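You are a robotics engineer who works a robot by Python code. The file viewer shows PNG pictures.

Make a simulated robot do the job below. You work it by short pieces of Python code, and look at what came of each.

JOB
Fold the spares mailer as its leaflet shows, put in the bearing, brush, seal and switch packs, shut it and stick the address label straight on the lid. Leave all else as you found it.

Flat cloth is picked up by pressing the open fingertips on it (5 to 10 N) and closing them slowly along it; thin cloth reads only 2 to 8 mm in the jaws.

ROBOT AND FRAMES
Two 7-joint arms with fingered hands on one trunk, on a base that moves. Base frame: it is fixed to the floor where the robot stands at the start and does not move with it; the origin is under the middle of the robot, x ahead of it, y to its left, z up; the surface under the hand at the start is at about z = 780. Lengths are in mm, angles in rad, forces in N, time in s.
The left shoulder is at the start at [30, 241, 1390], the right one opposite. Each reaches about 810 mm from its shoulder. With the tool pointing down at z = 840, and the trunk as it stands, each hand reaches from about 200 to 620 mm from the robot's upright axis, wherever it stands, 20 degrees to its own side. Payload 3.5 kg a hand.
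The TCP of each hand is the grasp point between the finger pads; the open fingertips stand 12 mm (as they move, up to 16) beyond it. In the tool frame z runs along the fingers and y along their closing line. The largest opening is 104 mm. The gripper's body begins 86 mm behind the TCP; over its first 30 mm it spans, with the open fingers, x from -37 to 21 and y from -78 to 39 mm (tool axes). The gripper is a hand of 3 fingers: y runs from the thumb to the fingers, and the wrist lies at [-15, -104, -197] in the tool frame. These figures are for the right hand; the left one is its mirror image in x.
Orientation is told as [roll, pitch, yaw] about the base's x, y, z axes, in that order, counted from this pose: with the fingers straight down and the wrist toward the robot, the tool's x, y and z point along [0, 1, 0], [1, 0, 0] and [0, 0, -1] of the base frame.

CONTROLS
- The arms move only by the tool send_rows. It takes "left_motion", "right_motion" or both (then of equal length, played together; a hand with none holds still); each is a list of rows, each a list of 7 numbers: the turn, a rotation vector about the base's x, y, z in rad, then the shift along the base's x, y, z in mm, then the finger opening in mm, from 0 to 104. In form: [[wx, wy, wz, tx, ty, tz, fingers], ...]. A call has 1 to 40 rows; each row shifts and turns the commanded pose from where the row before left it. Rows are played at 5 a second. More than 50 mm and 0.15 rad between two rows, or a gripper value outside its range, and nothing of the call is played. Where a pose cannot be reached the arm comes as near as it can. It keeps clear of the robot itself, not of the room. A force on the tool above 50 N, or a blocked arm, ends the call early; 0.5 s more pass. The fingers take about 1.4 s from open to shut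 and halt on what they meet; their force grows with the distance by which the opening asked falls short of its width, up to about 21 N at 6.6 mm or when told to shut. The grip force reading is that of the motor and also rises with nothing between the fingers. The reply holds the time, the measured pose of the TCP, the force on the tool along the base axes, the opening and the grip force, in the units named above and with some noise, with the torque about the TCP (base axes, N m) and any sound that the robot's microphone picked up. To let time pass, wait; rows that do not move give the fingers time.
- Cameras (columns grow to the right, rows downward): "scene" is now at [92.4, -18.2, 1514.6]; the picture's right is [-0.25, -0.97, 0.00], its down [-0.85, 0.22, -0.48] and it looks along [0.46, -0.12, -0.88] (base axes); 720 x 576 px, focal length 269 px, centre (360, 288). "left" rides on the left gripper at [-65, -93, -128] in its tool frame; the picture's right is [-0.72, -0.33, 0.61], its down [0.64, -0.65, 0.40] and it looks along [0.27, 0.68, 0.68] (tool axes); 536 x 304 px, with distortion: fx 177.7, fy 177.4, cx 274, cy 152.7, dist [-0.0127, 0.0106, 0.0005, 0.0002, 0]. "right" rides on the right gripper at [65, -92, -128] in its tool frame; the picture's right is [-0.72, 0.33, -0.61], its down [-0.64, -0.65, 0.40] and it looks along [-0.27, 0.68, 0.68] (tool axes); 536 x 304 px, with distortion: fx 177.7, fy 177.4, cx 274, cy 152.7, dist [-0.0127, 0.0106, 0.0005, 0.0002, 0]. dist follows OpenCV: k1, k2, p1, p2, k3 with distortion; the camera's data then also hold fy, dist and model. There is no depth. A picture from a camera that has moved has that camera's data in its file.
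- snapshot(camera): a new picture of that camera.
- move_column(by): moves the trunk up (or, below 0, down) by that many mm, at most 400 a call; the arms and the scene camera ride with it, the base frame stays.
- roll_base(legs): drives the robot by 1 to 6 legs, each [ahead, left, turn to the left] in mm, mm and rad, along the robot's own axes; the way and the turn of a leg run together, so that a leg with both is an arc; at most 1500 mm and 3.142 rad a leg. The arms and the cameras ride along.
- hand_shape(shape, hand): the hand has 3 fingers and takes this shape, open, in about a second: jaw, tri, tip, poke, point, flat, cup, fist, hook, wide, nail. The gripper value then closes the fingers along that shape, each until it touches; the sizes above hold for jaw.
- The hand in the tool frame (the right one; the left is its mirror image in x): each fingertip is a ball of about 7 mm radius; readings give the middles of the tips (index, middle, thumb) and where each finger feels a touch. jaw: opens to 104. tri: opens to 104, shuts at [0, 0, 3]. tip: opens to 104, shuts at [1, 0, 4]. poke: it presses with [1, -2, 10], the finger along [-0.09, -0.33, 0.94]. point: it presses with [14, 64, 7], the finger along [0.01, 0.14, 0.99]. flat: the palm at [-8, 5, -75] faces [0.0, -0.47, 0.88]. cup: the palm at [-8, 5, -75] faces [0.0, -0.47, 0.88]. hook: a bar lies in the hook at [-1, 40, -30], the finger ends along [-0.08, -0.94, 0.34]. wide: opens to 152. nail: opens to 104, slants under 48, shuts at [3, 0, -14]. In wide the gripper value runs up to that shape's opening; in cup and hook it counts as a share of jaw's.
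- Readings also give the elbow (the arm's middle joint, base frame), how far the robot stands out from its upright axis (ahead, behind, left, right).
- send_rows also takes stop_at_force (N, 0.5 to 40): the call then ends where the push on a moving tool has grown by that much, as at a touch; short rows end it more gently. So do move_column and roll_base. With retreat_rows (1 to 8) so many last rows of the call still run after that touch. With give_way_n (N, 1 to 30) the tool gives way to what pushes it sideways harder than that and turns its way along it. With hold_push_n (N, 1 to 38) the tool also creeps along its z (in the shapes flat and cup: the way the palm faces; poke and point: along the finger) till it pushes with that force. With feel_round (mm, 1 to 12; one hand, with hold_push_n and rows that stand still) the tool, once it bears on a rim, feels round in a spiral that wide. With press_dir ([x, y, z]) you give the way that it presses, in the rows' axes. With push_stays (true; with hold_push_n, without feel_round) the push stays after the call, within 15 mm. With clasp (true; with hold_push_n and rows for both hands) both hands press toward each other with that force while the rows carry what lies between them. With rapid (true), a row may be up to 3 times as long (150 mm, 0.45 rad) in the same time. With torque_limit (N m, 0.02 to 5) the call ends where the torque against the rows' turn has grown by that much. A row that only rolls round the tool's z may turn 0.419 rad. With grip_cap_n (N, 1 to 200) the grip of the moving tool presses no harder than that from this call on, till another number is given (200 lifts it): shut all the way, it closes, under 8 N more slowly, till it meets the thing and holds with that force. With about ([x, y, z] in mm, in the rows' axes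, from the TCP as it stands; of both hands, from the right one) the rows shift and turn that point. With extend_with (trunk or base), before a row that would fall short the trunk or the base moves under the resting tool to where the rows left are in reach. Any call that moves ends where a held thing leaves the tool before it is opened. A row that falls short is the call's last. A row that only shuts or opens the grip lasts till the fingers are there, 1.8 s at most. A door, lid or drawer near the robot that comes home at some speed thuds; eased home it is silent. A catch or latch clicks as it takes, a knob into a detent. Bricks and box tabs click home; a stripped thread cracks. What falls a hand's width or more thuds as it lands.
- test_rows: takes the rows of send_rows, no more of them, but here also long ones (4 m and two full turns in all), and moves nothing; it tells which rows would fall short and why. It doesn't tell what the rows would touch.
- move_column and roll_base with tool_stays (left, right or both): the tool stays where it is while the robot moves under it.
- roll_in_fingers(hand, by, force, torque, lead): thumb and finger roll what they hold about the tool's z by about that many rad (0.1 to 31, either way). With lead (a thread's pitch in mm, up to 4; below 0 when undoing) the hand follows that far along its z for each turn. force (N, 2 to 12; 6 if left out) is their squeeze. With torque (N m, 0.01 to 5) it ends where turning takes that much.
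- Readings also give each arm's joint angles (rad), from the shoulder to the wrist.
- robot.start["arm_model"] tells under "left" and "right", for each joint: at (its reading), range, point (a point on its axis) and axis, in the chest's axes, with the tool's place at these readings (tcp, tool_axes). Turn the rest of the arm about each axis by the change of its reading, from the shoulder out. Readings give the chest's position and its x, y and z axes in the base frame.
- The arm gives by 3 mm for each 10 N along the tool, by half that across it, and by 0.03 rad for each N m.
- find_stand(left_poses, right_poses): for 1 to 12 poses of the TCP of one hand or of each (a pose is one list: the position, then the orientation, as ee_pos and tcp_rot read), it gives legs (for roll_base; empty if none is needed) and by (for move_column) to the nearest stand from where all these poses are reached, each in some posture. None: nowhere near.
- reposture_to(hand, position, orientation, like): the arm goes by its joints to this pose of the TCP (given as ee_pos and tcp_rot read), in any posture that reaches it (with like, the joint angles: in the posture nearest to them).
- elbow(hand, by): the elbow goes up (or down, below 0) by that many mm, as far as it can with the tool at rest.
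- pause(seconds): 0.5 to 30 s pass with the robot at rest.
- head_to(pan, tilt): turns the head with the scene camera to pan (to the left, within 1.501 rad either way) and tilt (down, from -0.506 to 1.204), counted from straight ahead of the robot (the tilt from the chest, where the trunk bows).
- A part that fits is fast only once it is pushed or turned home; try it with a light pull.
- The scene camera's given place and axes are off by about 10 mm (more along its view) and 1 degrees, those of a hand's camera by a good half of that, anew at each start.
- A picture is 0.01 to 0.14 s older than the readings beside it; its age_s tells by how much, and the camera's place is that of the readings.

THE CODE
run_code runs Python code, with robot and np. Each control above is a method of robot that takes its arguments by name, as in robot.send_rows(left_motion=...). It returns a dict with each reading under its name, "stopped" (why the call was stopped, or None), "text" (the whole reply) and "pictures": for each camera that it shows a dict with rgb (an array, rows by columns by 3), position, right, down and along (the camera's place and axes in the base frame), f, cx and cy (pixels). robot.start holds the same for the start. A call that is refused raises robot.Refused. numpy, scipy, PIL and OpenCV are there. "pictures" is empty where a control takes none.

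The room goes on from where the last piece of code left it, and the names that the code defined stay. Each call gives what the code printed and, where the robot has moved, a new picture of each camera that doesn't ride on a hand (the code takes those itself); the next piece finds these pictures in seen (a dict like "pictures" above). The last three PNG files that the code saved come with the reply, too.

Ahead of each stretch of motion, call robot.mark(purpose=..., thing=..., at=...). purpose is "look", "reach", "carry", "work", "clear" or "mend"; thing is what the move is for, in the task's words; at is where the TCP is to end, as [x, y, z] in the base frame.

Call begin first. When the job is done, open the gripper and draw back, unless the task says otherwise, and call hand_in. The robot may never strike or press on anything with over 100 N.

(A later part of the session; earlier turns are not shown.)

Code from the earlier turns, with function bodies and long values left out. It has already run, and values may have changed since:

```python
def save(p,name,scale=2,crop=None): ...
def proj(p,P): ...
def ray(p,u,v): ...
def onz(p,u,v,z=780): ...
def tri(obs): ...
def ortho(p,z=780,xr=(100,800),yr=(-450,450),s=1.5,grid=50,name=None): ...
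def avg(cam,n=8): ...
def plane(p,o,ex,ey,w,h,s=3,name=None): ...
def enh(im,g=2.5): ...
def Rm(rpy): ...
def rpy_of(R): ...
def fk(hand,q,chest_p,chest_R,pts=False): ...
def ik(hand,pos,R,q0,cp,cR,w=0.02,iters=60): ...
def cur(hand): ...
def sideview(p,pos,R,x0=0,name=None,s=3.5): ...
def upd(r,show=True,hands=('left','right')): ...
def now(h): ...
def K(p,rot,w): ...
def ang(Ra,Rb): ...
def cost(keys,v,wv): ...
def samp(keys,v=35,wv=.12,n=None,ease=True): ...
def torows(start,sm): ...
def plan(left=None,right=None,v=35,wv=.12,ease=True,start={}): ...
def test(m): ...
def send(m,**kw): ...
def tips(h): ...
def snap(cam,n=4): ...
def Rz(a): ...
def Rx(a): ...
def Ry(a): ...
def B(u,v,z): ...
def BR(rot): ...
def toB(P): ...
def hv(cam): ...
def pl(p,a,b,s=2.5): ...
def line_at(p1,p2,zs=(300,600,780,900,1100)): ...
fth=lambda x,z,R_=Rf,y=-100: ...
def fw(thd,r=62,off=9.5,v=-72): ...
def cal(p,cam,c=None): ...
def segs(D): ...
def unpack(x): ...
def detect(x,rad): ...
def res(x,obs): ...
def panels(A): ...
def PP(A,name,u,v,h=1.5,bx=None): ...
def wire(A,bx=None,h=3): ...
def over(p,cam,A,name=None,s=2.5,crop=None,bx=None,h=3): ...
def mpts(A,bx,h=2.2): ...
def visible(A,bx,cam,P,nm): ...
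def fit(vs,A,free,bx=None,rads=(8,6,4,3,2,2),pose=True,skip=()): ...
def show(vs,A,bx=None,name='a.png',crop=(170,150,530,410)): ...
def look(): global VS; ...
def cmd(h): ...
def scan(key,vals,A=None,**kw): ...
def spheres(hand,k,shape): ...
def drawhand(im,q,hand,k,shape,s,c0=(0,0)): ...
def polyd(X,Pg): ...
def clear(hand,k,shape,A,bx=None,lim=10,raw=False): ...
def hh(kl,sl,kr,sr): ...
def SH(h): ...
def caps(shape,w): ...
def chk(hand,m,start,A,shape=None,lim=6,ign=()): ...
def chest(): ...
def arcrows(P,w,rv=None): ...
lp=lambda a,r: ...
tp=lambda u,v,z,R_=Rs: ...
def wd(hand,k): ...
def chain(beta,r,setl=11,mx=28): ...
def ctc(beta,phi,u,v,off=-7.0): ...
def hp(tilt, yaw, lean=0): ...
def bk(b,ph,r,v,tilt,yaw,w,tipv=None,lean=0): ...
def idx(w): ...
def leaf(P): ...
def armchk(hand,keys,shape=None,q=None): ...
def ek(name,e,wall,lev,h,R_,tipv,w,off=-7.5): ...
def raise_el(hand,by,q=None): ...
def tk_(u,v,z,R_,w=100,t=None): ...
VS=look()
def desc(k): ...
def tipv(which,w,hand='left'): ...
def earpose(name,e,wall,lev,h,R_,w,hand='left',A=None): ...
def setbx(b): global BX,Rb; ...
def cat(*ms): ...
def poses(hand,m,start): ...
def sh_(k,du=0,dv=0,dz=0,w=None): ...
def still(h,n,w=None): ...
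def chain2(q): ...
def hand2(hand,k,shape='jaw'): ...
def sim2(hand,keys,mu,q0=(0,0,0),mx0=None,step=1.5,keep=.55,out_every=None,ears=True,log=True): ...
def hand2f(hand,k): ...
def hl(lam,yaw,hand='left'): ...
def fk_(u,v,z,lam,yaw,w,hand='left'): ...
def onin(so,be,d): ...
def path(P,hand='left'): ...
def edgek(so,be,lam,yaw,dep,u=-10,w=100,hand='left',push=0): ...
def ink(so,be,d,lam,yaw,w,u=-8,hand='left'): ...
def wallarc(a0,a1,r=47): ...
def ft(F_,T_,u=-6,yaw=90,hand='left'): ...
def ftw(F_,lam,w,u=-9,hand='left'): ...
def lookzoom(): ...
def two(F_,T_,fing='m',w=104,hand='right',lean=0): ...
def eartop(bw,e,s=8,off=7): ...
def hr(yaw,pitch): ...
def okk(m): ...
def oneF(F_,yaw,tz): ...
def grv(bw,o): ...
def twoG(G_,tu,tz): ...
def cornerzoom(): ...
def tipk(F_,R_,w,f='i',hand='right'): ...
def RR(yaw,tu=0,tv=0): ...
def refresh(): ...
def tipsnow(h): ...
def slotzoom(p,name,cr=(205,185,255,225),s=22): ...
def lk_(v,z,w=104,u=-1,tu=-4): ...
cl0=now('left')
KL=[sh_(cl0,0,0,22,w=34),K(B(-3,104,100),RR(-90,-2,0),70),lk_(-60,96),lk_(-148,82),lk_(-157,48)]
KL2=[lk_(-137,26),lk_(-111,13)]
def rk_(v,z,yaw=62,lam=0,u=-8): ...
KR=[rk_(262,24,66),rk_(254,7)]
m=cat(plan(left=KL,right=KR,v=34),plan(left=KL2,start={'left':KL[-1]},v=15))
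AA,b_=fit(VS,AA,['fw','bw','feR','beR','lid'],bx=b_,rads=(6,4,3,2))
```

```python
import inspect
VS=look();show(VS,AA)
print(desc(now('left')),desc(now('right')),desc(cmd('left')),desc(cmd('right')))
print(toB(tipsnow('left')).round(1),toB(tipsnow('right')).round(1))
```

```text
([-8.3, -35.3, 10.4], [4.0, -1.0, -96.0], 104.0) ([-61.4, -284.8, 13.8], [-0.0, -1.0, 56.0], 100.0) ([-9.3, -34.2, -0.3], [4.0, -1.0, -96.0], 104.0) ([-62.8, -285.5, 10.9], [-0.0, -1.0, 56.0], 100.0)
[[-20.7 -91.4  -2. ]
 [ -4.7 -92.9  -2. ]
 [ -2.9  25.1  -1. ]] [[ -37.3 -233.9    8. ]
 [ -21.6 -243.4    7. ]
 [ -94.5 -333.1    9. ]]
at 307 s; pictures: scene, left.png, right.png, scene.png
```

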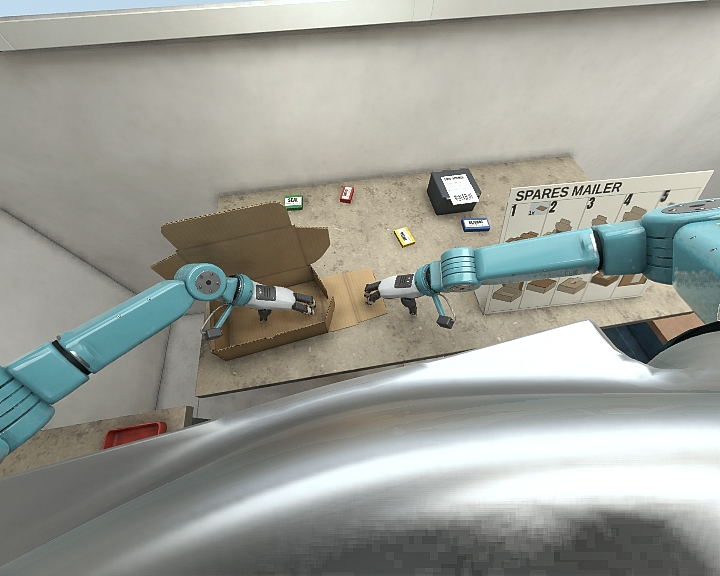

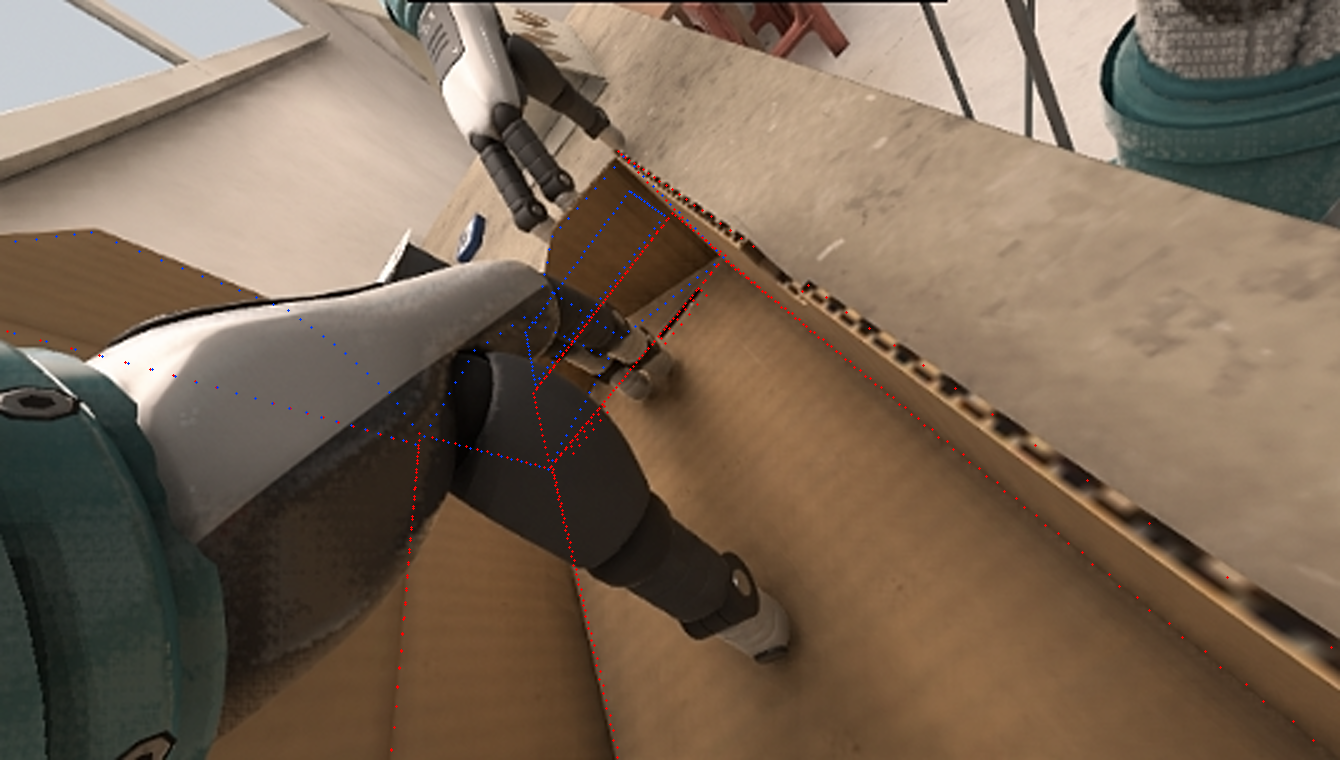

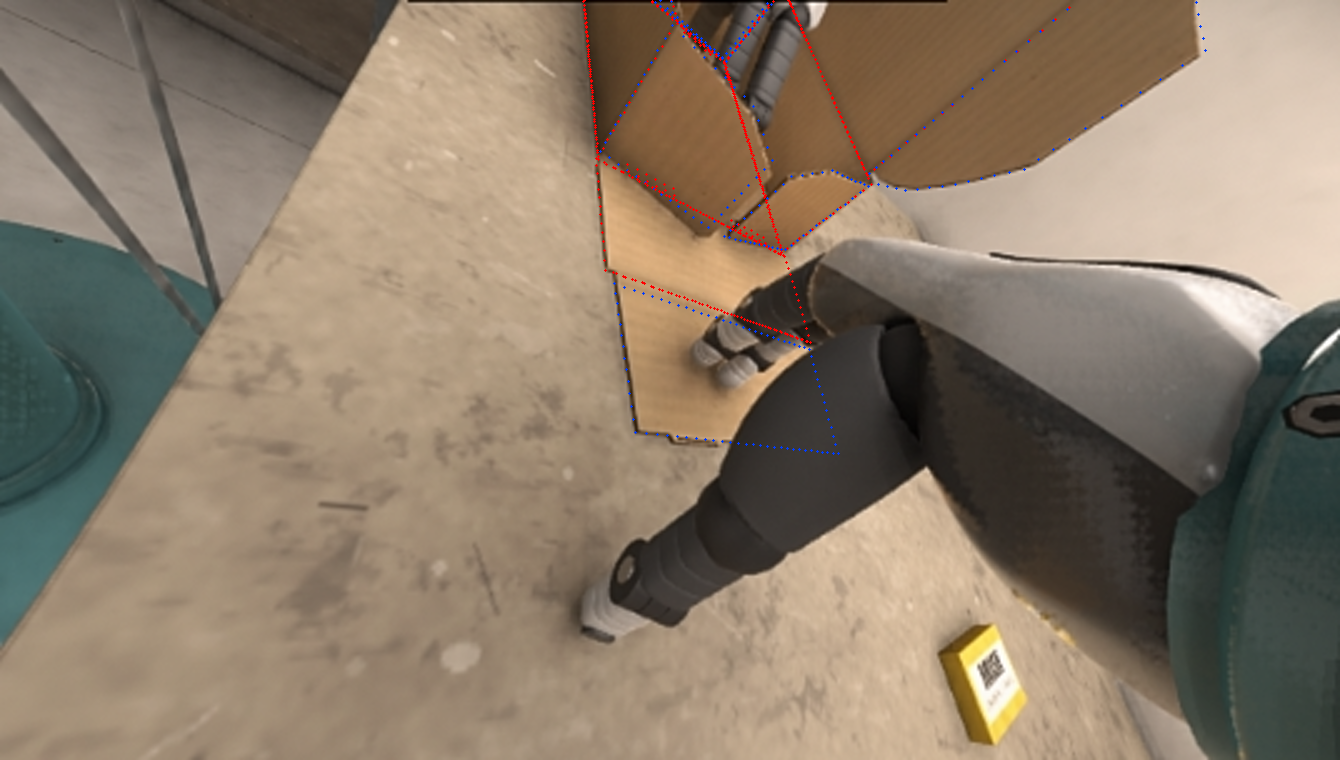

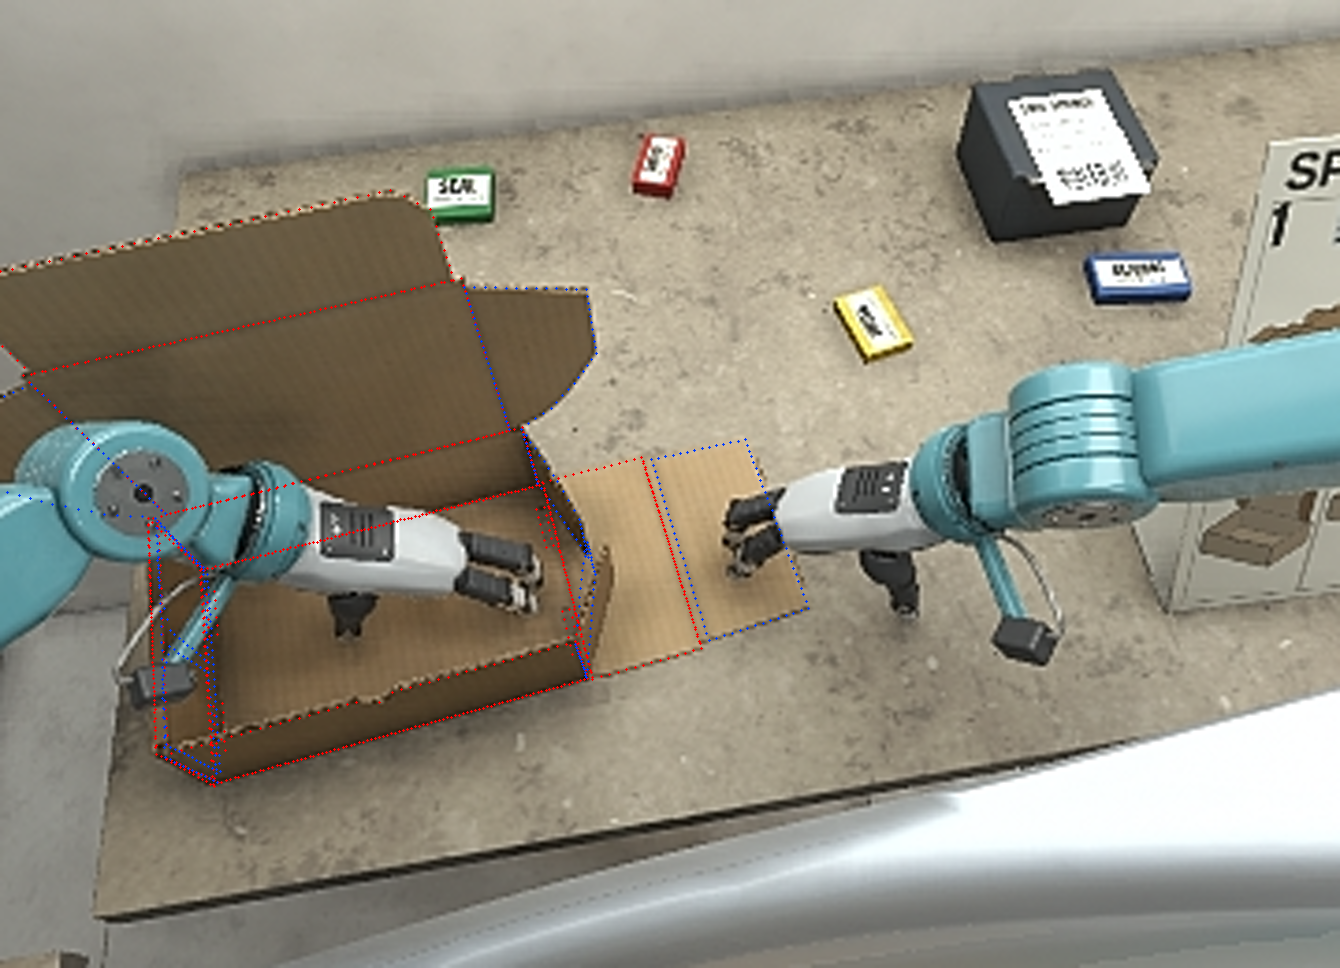

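```python
A1,b1=fit(VS,dict(AA,feR=58),['fw','bw','feR','beR','lid'],rads=(4,3,2))
show(VS,A1,b1)
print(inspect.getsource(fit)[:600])
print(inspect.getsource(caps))
```

```text
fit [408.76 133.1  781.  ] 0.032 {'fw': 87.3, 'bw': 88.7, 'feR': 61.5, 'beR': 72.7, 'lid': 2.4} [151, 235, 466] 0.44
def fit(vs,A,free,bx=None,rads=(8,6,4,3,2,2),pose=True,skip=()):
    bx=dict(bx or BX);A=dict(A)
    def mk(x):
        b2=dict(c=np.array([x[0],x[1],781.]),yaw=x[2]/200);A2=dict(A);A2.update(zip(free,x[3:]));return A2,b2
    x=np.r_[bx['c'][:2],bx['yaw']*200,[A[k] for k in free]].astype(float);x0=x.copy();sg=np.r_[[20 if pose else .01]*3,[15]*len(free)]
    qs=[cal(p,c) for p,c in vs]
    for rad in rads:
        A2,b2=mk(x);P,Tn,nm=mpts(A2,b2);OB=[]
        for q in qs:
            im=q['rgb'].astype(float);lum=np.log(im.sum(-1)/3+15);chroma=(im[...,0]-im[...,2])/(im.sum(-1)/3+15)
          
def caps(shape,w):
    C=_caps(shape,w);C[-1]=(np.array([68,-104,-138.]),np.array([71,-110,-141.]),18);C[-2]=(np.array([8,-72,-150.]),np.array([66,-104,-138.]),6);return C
at 307 s; pictures: left.png, right.png, scene.png
```

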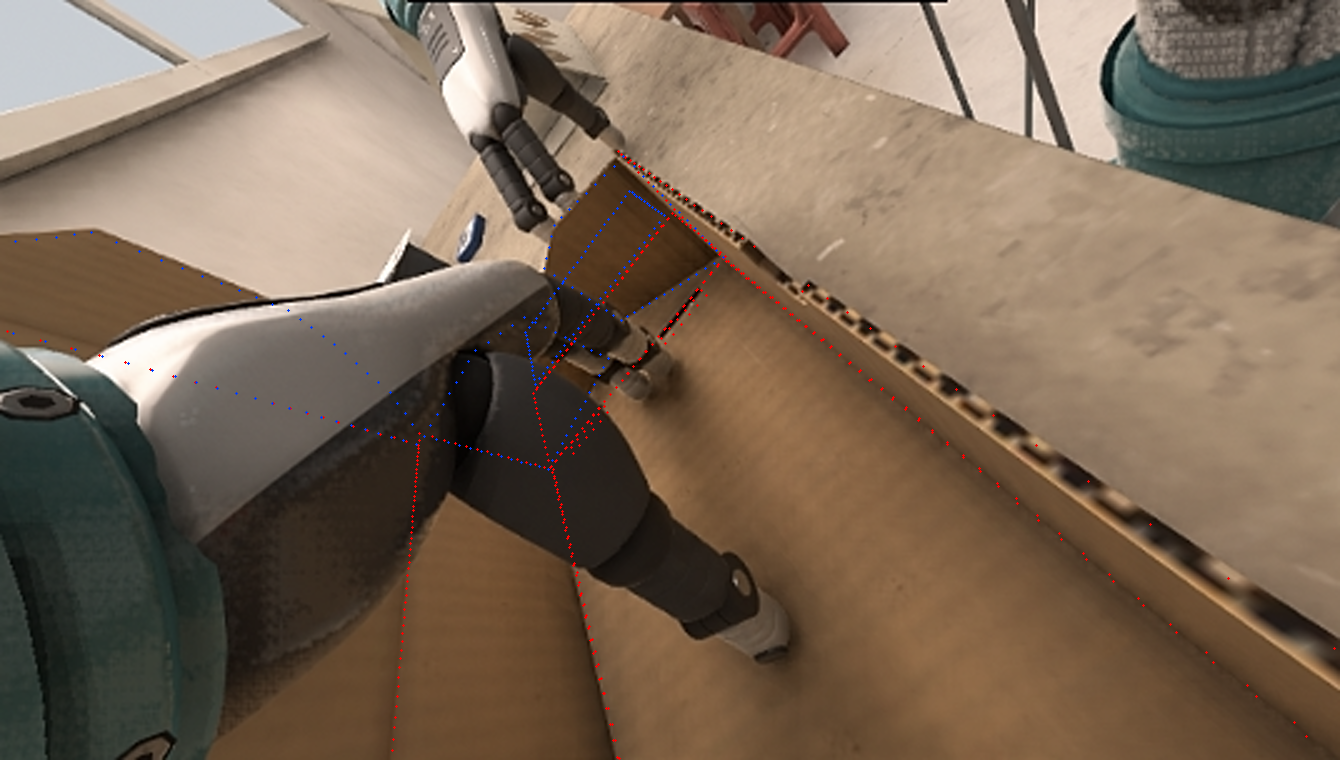

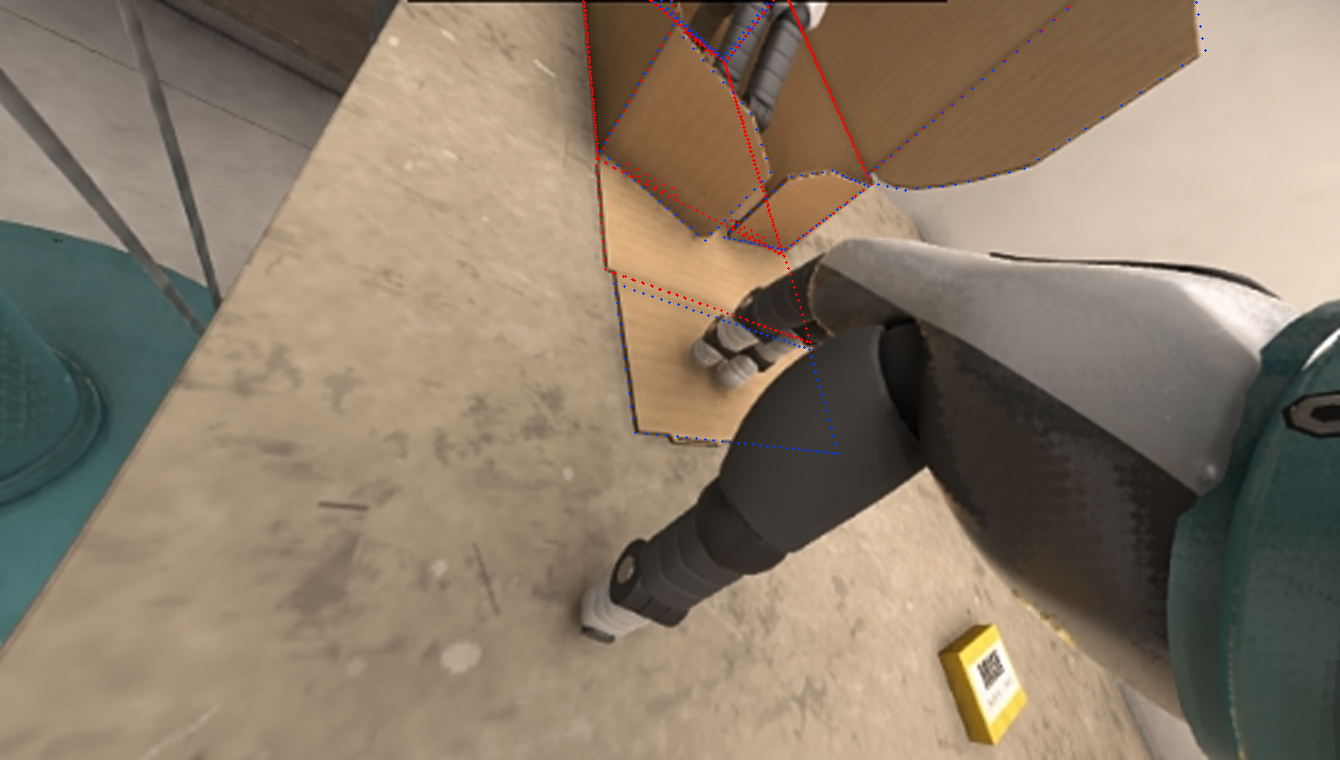

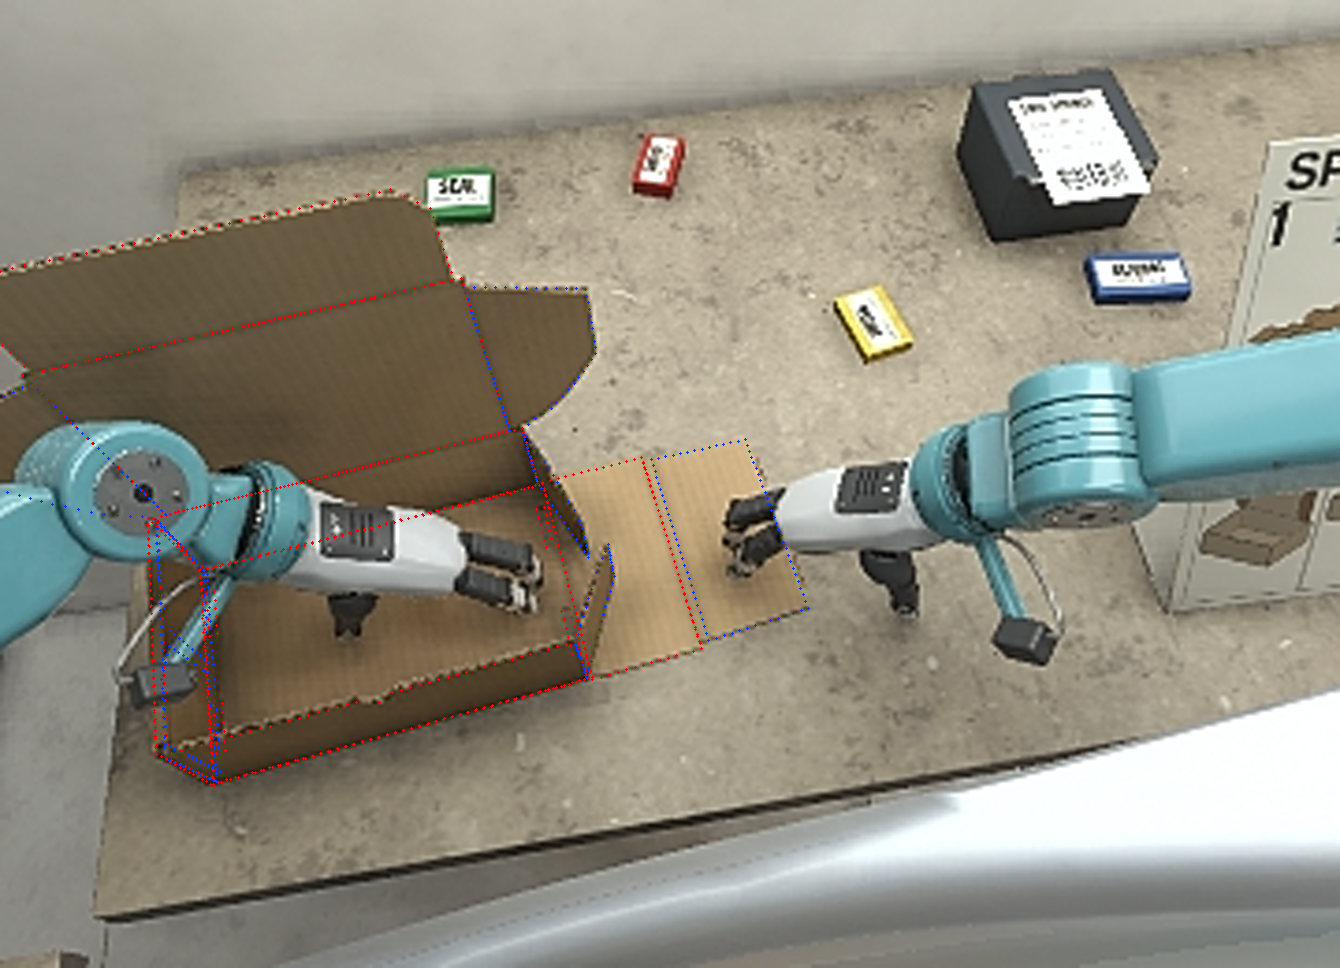

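```python
setbx(b1);AA=dict(A1)
for n in('feR','beR'):
    sg=1 if n[0]=='b' else -1
    print(n,[toB(PP(AA,n,sg*u,-v)).round(1).tolist() for u,v in[(79.5,190),(132,190),(145,165),(147,117.5)]])
for c in caps('jaw',104): print(np.round(c[0]),np.round(c[1]),c[2])
# right hand lifting keys
for yaw in(50,55,60,65):
    ks=[edgek(so,0,lam,yaw,dep,hand='right',push=4,w=100) for so,lam,dep in[(0,0,-4),(10,5,0),(20,10,0),(35,20,0),(50,30,0),(50,30,34)]]
    print(yaw,armchk('right',ks),[desc(k)[0] for k in ks[:2]])
```

```text
feR [[-12.8, -152.1, 7.7], [-15.2, -152.1, 60.1], [-37.8, -140.1, 72.1], [-79.6, -117.5, 72.1]]
beR [[7.2, -139.0, 6.2], [8.3, -139.0, 58.7], [32.5, -131.6, 71.2], [77.9, -117.5, 72.2]]
[ 6. 59.  3.] [  7.  61. -12.] 7
[  7.  61. -12.] [  8.  58. -37.] 7.5
[  8.  58. -37.] [  9.  33. -72.] 9
[  0. -60.   2.] [  2. -54. -22.] 8
[  2. -54. -22.] [  5. -38. -54.] 10
[  5. -34. -60.] [  6. -22. -78.] 16
[-11.  59.   4.] [-12.  64. -11.] 7
[-12.  64. -11.] [-13.  64. -40.] 7.5
[-13.  64. -40.] [-13.  38. -76.] 9
[  8.  30. -76.] [   0.  -35. -118.] 15
[-15.  32. -80.] [ -22.  -35. -118.] 15
[ -13.  -30. -113.] [ -15.  -55. -132.] 23
[ -15.  -58. -136.] [ -15.  -80. -165.] 30
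[ -15. -104. -197.] [ -15. -104. -198.] 48
[   8.  -72. -150.] [  66. -104. -138.] 6
[  68. -104. -138.] [  71. -110. -141.] 18
50 [(405.0, 76), (400.9, 60), (394.3, 58), (393.5, 53), (396.3, 55), (417.1, 53)] [[-42.0, -314.1, 9.0], [-42.0, -319.9, 27.4]]
55 [(414.2, 65), (411.0, 48), (405.2, 45), (405.2, 40), (408.5, 42), (428.8, 42)] [[-37.8, -316.8, 9.0], [-37.8, -322.5, 27.1]]
60 [(424.0, 56), (421.6, 38), (416.3, 34), (417.1, 28), (420.7, 30), (440.5, 32)] [[-33.3, -319.0, 9.0], [-33.3, -324.7, 27.0]]
65 [(434.2, 48), (432.4, 28), (427.5, 23), (428.9, 17), (432.8, 20), (452.0, 25)] [[-28.7, -320.8, 9.0], [-28.7, -326.6, 26.8]]
at 307 s; pictures: none, as the robot has not moved
```

```python
sL=cmd('left');sR=cmd('right')
ks=[sh_(now('left'),0,0,14),lk_(-97,66,u=-8),lk_(-118,88,u=-6),lk_(-150,88,u=-8),lk_(-170,72,u=-11),lk_(-169,48,u=-11)]
m1=plan(left=ks,v=38,start={'left':sL})
okk(m1);chk('left',m1,sL,AA,'jaw',lim=8)
k1=ks[-1]
ks2=[lk_(-158,44,u=-7),lk_(-147,37,u=-1),lk_(-137,27,u=0),lk_(-123,18,u=0),lk_(-111,13,u=0)]
for k in [k1]+ks2:
    # ear angles the fingers would push to
    o={}
    for n in('feR','beR'):
        for e in np.arange(AA[n],130,1.):
            c=clear('left',k,'jaw',dict(AA,**{n:e}),lim=99)[n]
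            if c[0]>-.3: o[n]=(round(e),c);break
    print(desc(k)[0],o,hh(k,'jaw',now('right'),'jaw'))
print([toB(k1[0]+k1[1]@tipv(f,104)).round(1) for f in 'imt'])
```

```text
6 rows: every row is in reach
  row 0 left {'base': (5.6, [0, -60, 2])}
[-11.3, -110.0, 51.6] {'feR': (62, (8.6, [-6, 59, 3])), 'beR': (73, (22.5, [11, 59, 4]))} 49.4
[-7.3, -99.0, 47.6] {'feR': (65, (0.8, [-6, 59, 3])), 'beR': (73, (10.9, [11, 59, 4]))} 60.4
[-1.3, -88.0, 40.6] {'feR': (74, (0.6, [-6, 59, 3])), 'beR': (74, (1.0, [11, 59, 4]))} 72.2
[-0.3, -78.0, 30.6] {'feR': (62, (5.5, [-7, 61, -12])), 'beR': (81, (0.1, [11, 59, 4]))} 82.5
[-0.3, -64.0, 21.6] {'feR': (62, (17.6, [-7, 61, -12])), 'beR': (93, (0.1, [11, 59, 4]))} 95.2
[-0.3, -52.0, 16.6] {'feR': (62, (28.0, [-7, 61, -12])), 'beR': (73, (11.0, [13, 64, -40]))} 106.7
[array([ -17. , -169. ,   47.7]), array([  -0. , -169. ,   48.3]), array([-11.1, -50. ,  49.1])]
at 307 s; pictures: scene
```

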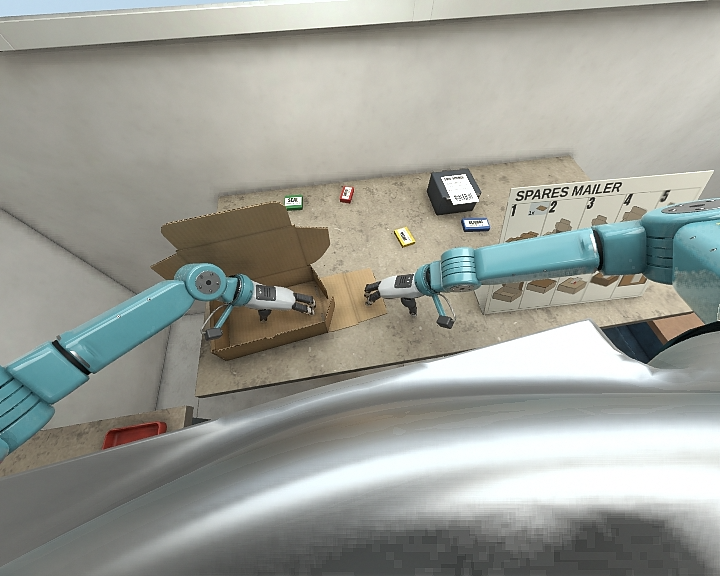

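```python
ks=[sh_(now('left'),0,0,14),lk_(-97,58,u=-9),lk_(-118,78,u=-9),lk_(-150,80,u=-10),lk_(-169,68,u=-12),lk_(-169,48,u=-12)]
m1=plan(left=ks,right=[sh_(sR,0,0,-1.5)],v=24,start={'left':sL,'right':sR})
chk('left',m1,sL,AA,'jaw',lim=8)
if okk(m1):
    robot.mark(purpose='mend',thing='right ears of the mailer',at=ks[-1][0].round().tolist())
    send(m1)
    VS=look();A1,b1=fit(VS,AA,['fw','bw','feR','beR','lid'],rads=(4,3,2));show(VS,A1,b1)
    print(toB(tipsnow('left')).round(1))
```

```text
row 0 left {'base': (-3.2, [0, -60, 2]), 'table': (-0.2, [0, -60, 2])}
9 rows: every row is in reach
t 309.1 stopped: None
  left [399.4, 23.7, 833.0] [0.06, 0.026, -1.54] F [0.0, 0.5, 0.3] T [0.0, -0.02, -0.01] w 101.1 g 0.1
  right [357.8, -153.2, 793.4] [-0.003, -0.014, 1.011] F [1.9, 1.1, 5.2] T [0.23, -0.25, -0.05] w 94.2 g 0.1
  > right_touch: [-, [-9.0, 60.6, 10.0], -]
  > left joints allow a turn about the tool's z of: [2.618, -2.094]
  > right joints allow a turn about the tool's z of: [2.443, -0.175]
fit [408.66 132.63 781.  ] 0.0305 {'fw': 88.0, 'bw': 88.9, 'feR': 62.4, 'beR': 72.7, 'lid': 2.1} [176, 227, 435] 0.53
[[ -18.2 -168.6   48. ]
 [  -1.2 -169.2   48. ]
 [ -11.4  -50.8   52. ]]
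at 309 s; pictures: scene, left.png, right.png, scene.png
```

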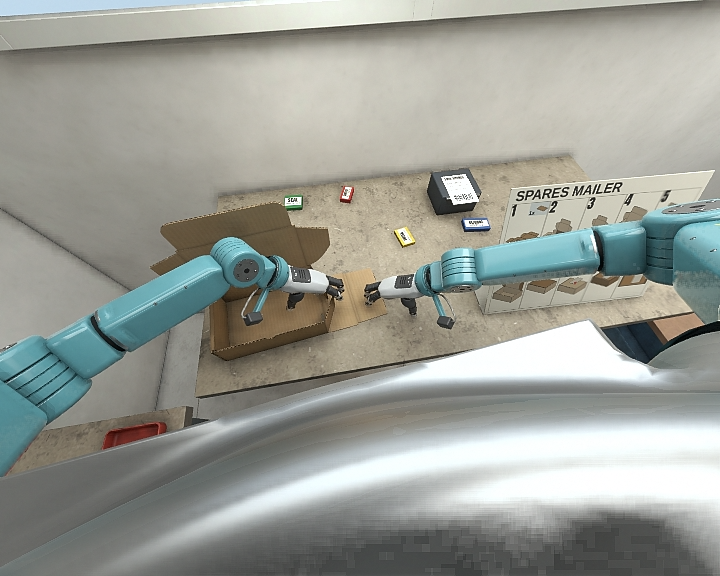

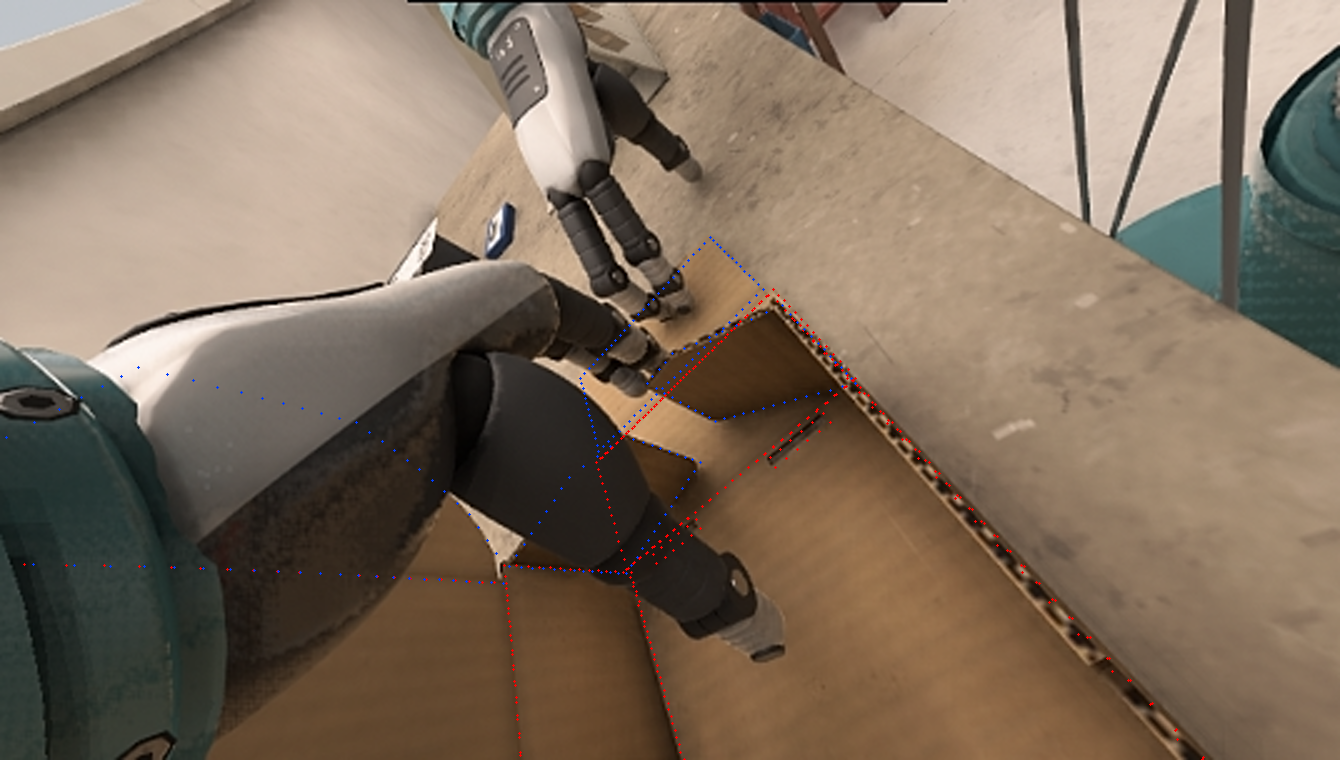

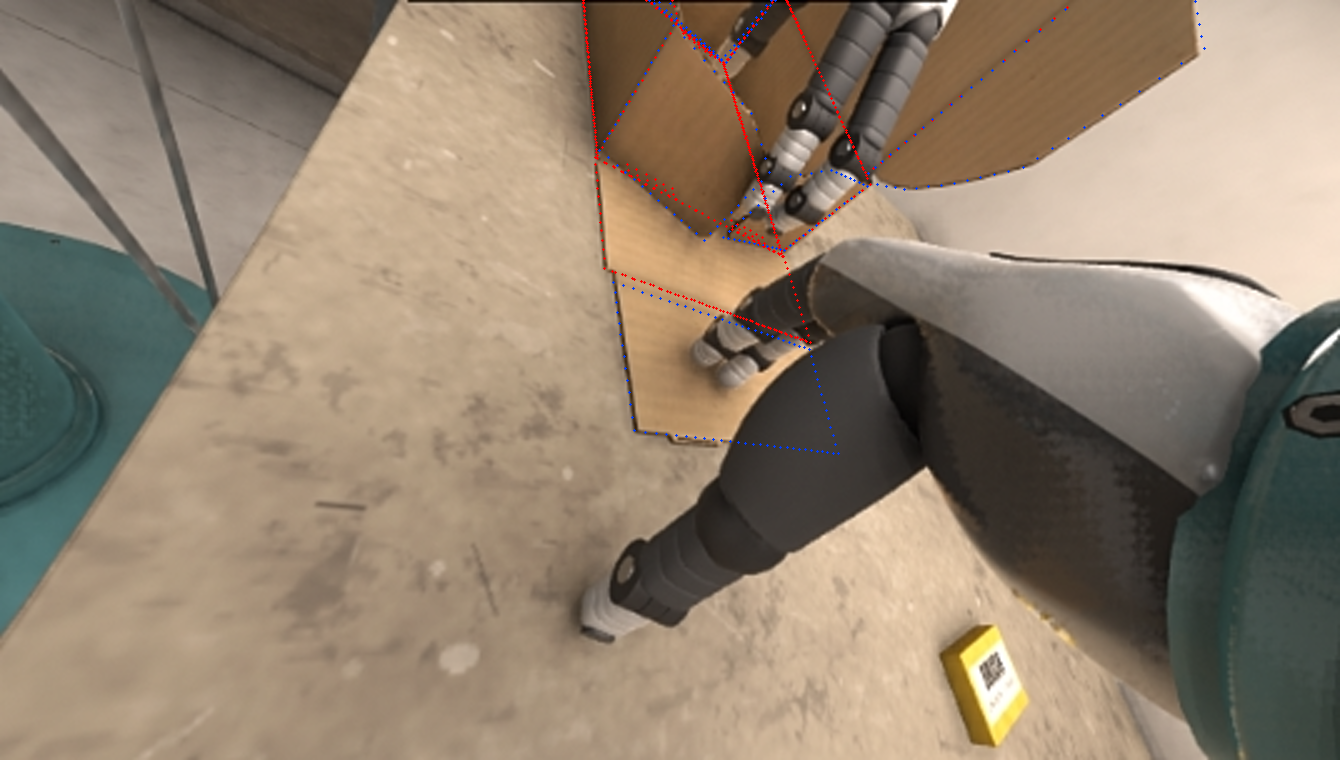

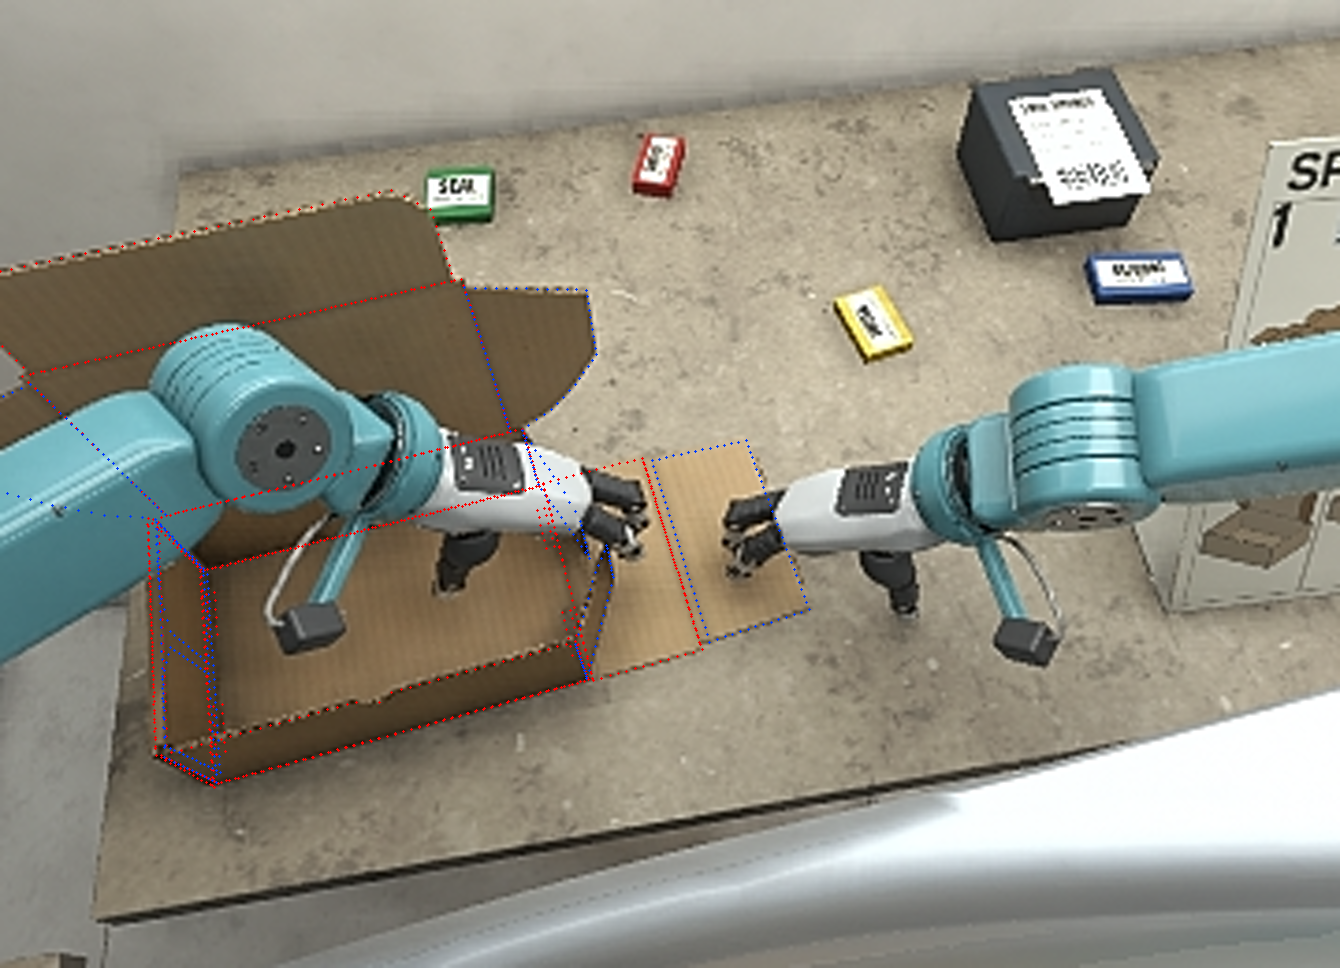

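```python
setbx(b1);AA=dict(A1)
ks2=[lk_(-158,44,u=-8.5),lk_(-147,37,u=-3),lk_(-137,27,u=-2.2),lk_(-123,18,u=-2.2),lk_(-111,12,u=-2.2)]
m=plan(left=ks2,v=11)
if okk(m):
    robot.mark(purpose='work',thing='right ears of the mailer',at=ks2[-1][0].round().tolist())
    send(m)
    send(still('left',3),hold_push_n=15,push_stays=True)
    VS=look();A1,b1=fit(VS,dict(AA,feR=100,beR=100),['fw','bw','feR','beR','lid'],rads=(4,3,2));show(VS,A1,b1)
    print(toB(tipsnow('left')).round(1))
```

```text
8 rows: every row is in reach
t 311.2 stopped: None
  left [410.9, 80.3, 796.5] [0.076, 0.0, -1.54] F [-1.0, -1.1, 0.2] T [0.02, -0.03, 0.0] w 101.1 g 0.1
  right [358.0, -153.0, 793.6] [-0.003, -0.016, 1.011] F [1.5, 0.1, 5.8] T [0.27, -0.25, -0.02] w 94.3 g 0.1
  > left_touch: [[-14.3, 36.8, -43.6], -, -]
  > right_touch: [-, [-9.3, 59.7, 11.4], -]
  > left joints allow a turn about the tool's z of: [2.618, -2.094]
t 312.3 stopped: None
  left [411.3, 78.8, 792.5] [0.078, -0.022, -1.541] F [-1.9, 1.3, 13.4] T [-0.52, -0.01, -0.09] w 94.6 g 0.0
  right [357.5, -152.9, 793.9] [-0.004, -0.018, 1.01] F [1.9, 0.6, 5.6] T [0.26, -0.25, -0.08] w 94.4 g 0.0
  > left_mean force: [-1.34, 0.8, 9.65]
  > left_touch: [[-9.8, 57.5, 10.4], [6.2, 61.6, 11.0], [0.0, -59.7, 7.7]]
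  > right_mean force: [1.08, 0.16, 6.67]
  > right_touch: [-, [-9.8, 60.4, 11.6], -]
  > left joints allow a turn about the tool's z of: [2.443, -2.094]
fit [408.29 133.12 781.  ] 0.03 {'fw': 87.5, 'bw': 88.8, 'feR': 104.1, 'beR': 101.3, 'lid': 2.5} [142, 237, 421] 0.56
[[  -5.8 -103.5   -1. ]
 [  11.  -110.     1. ]
 [  -0.4    8.4    3. ]]
at 313 s; pictures: scene, left.png, right.png, scene.png
```

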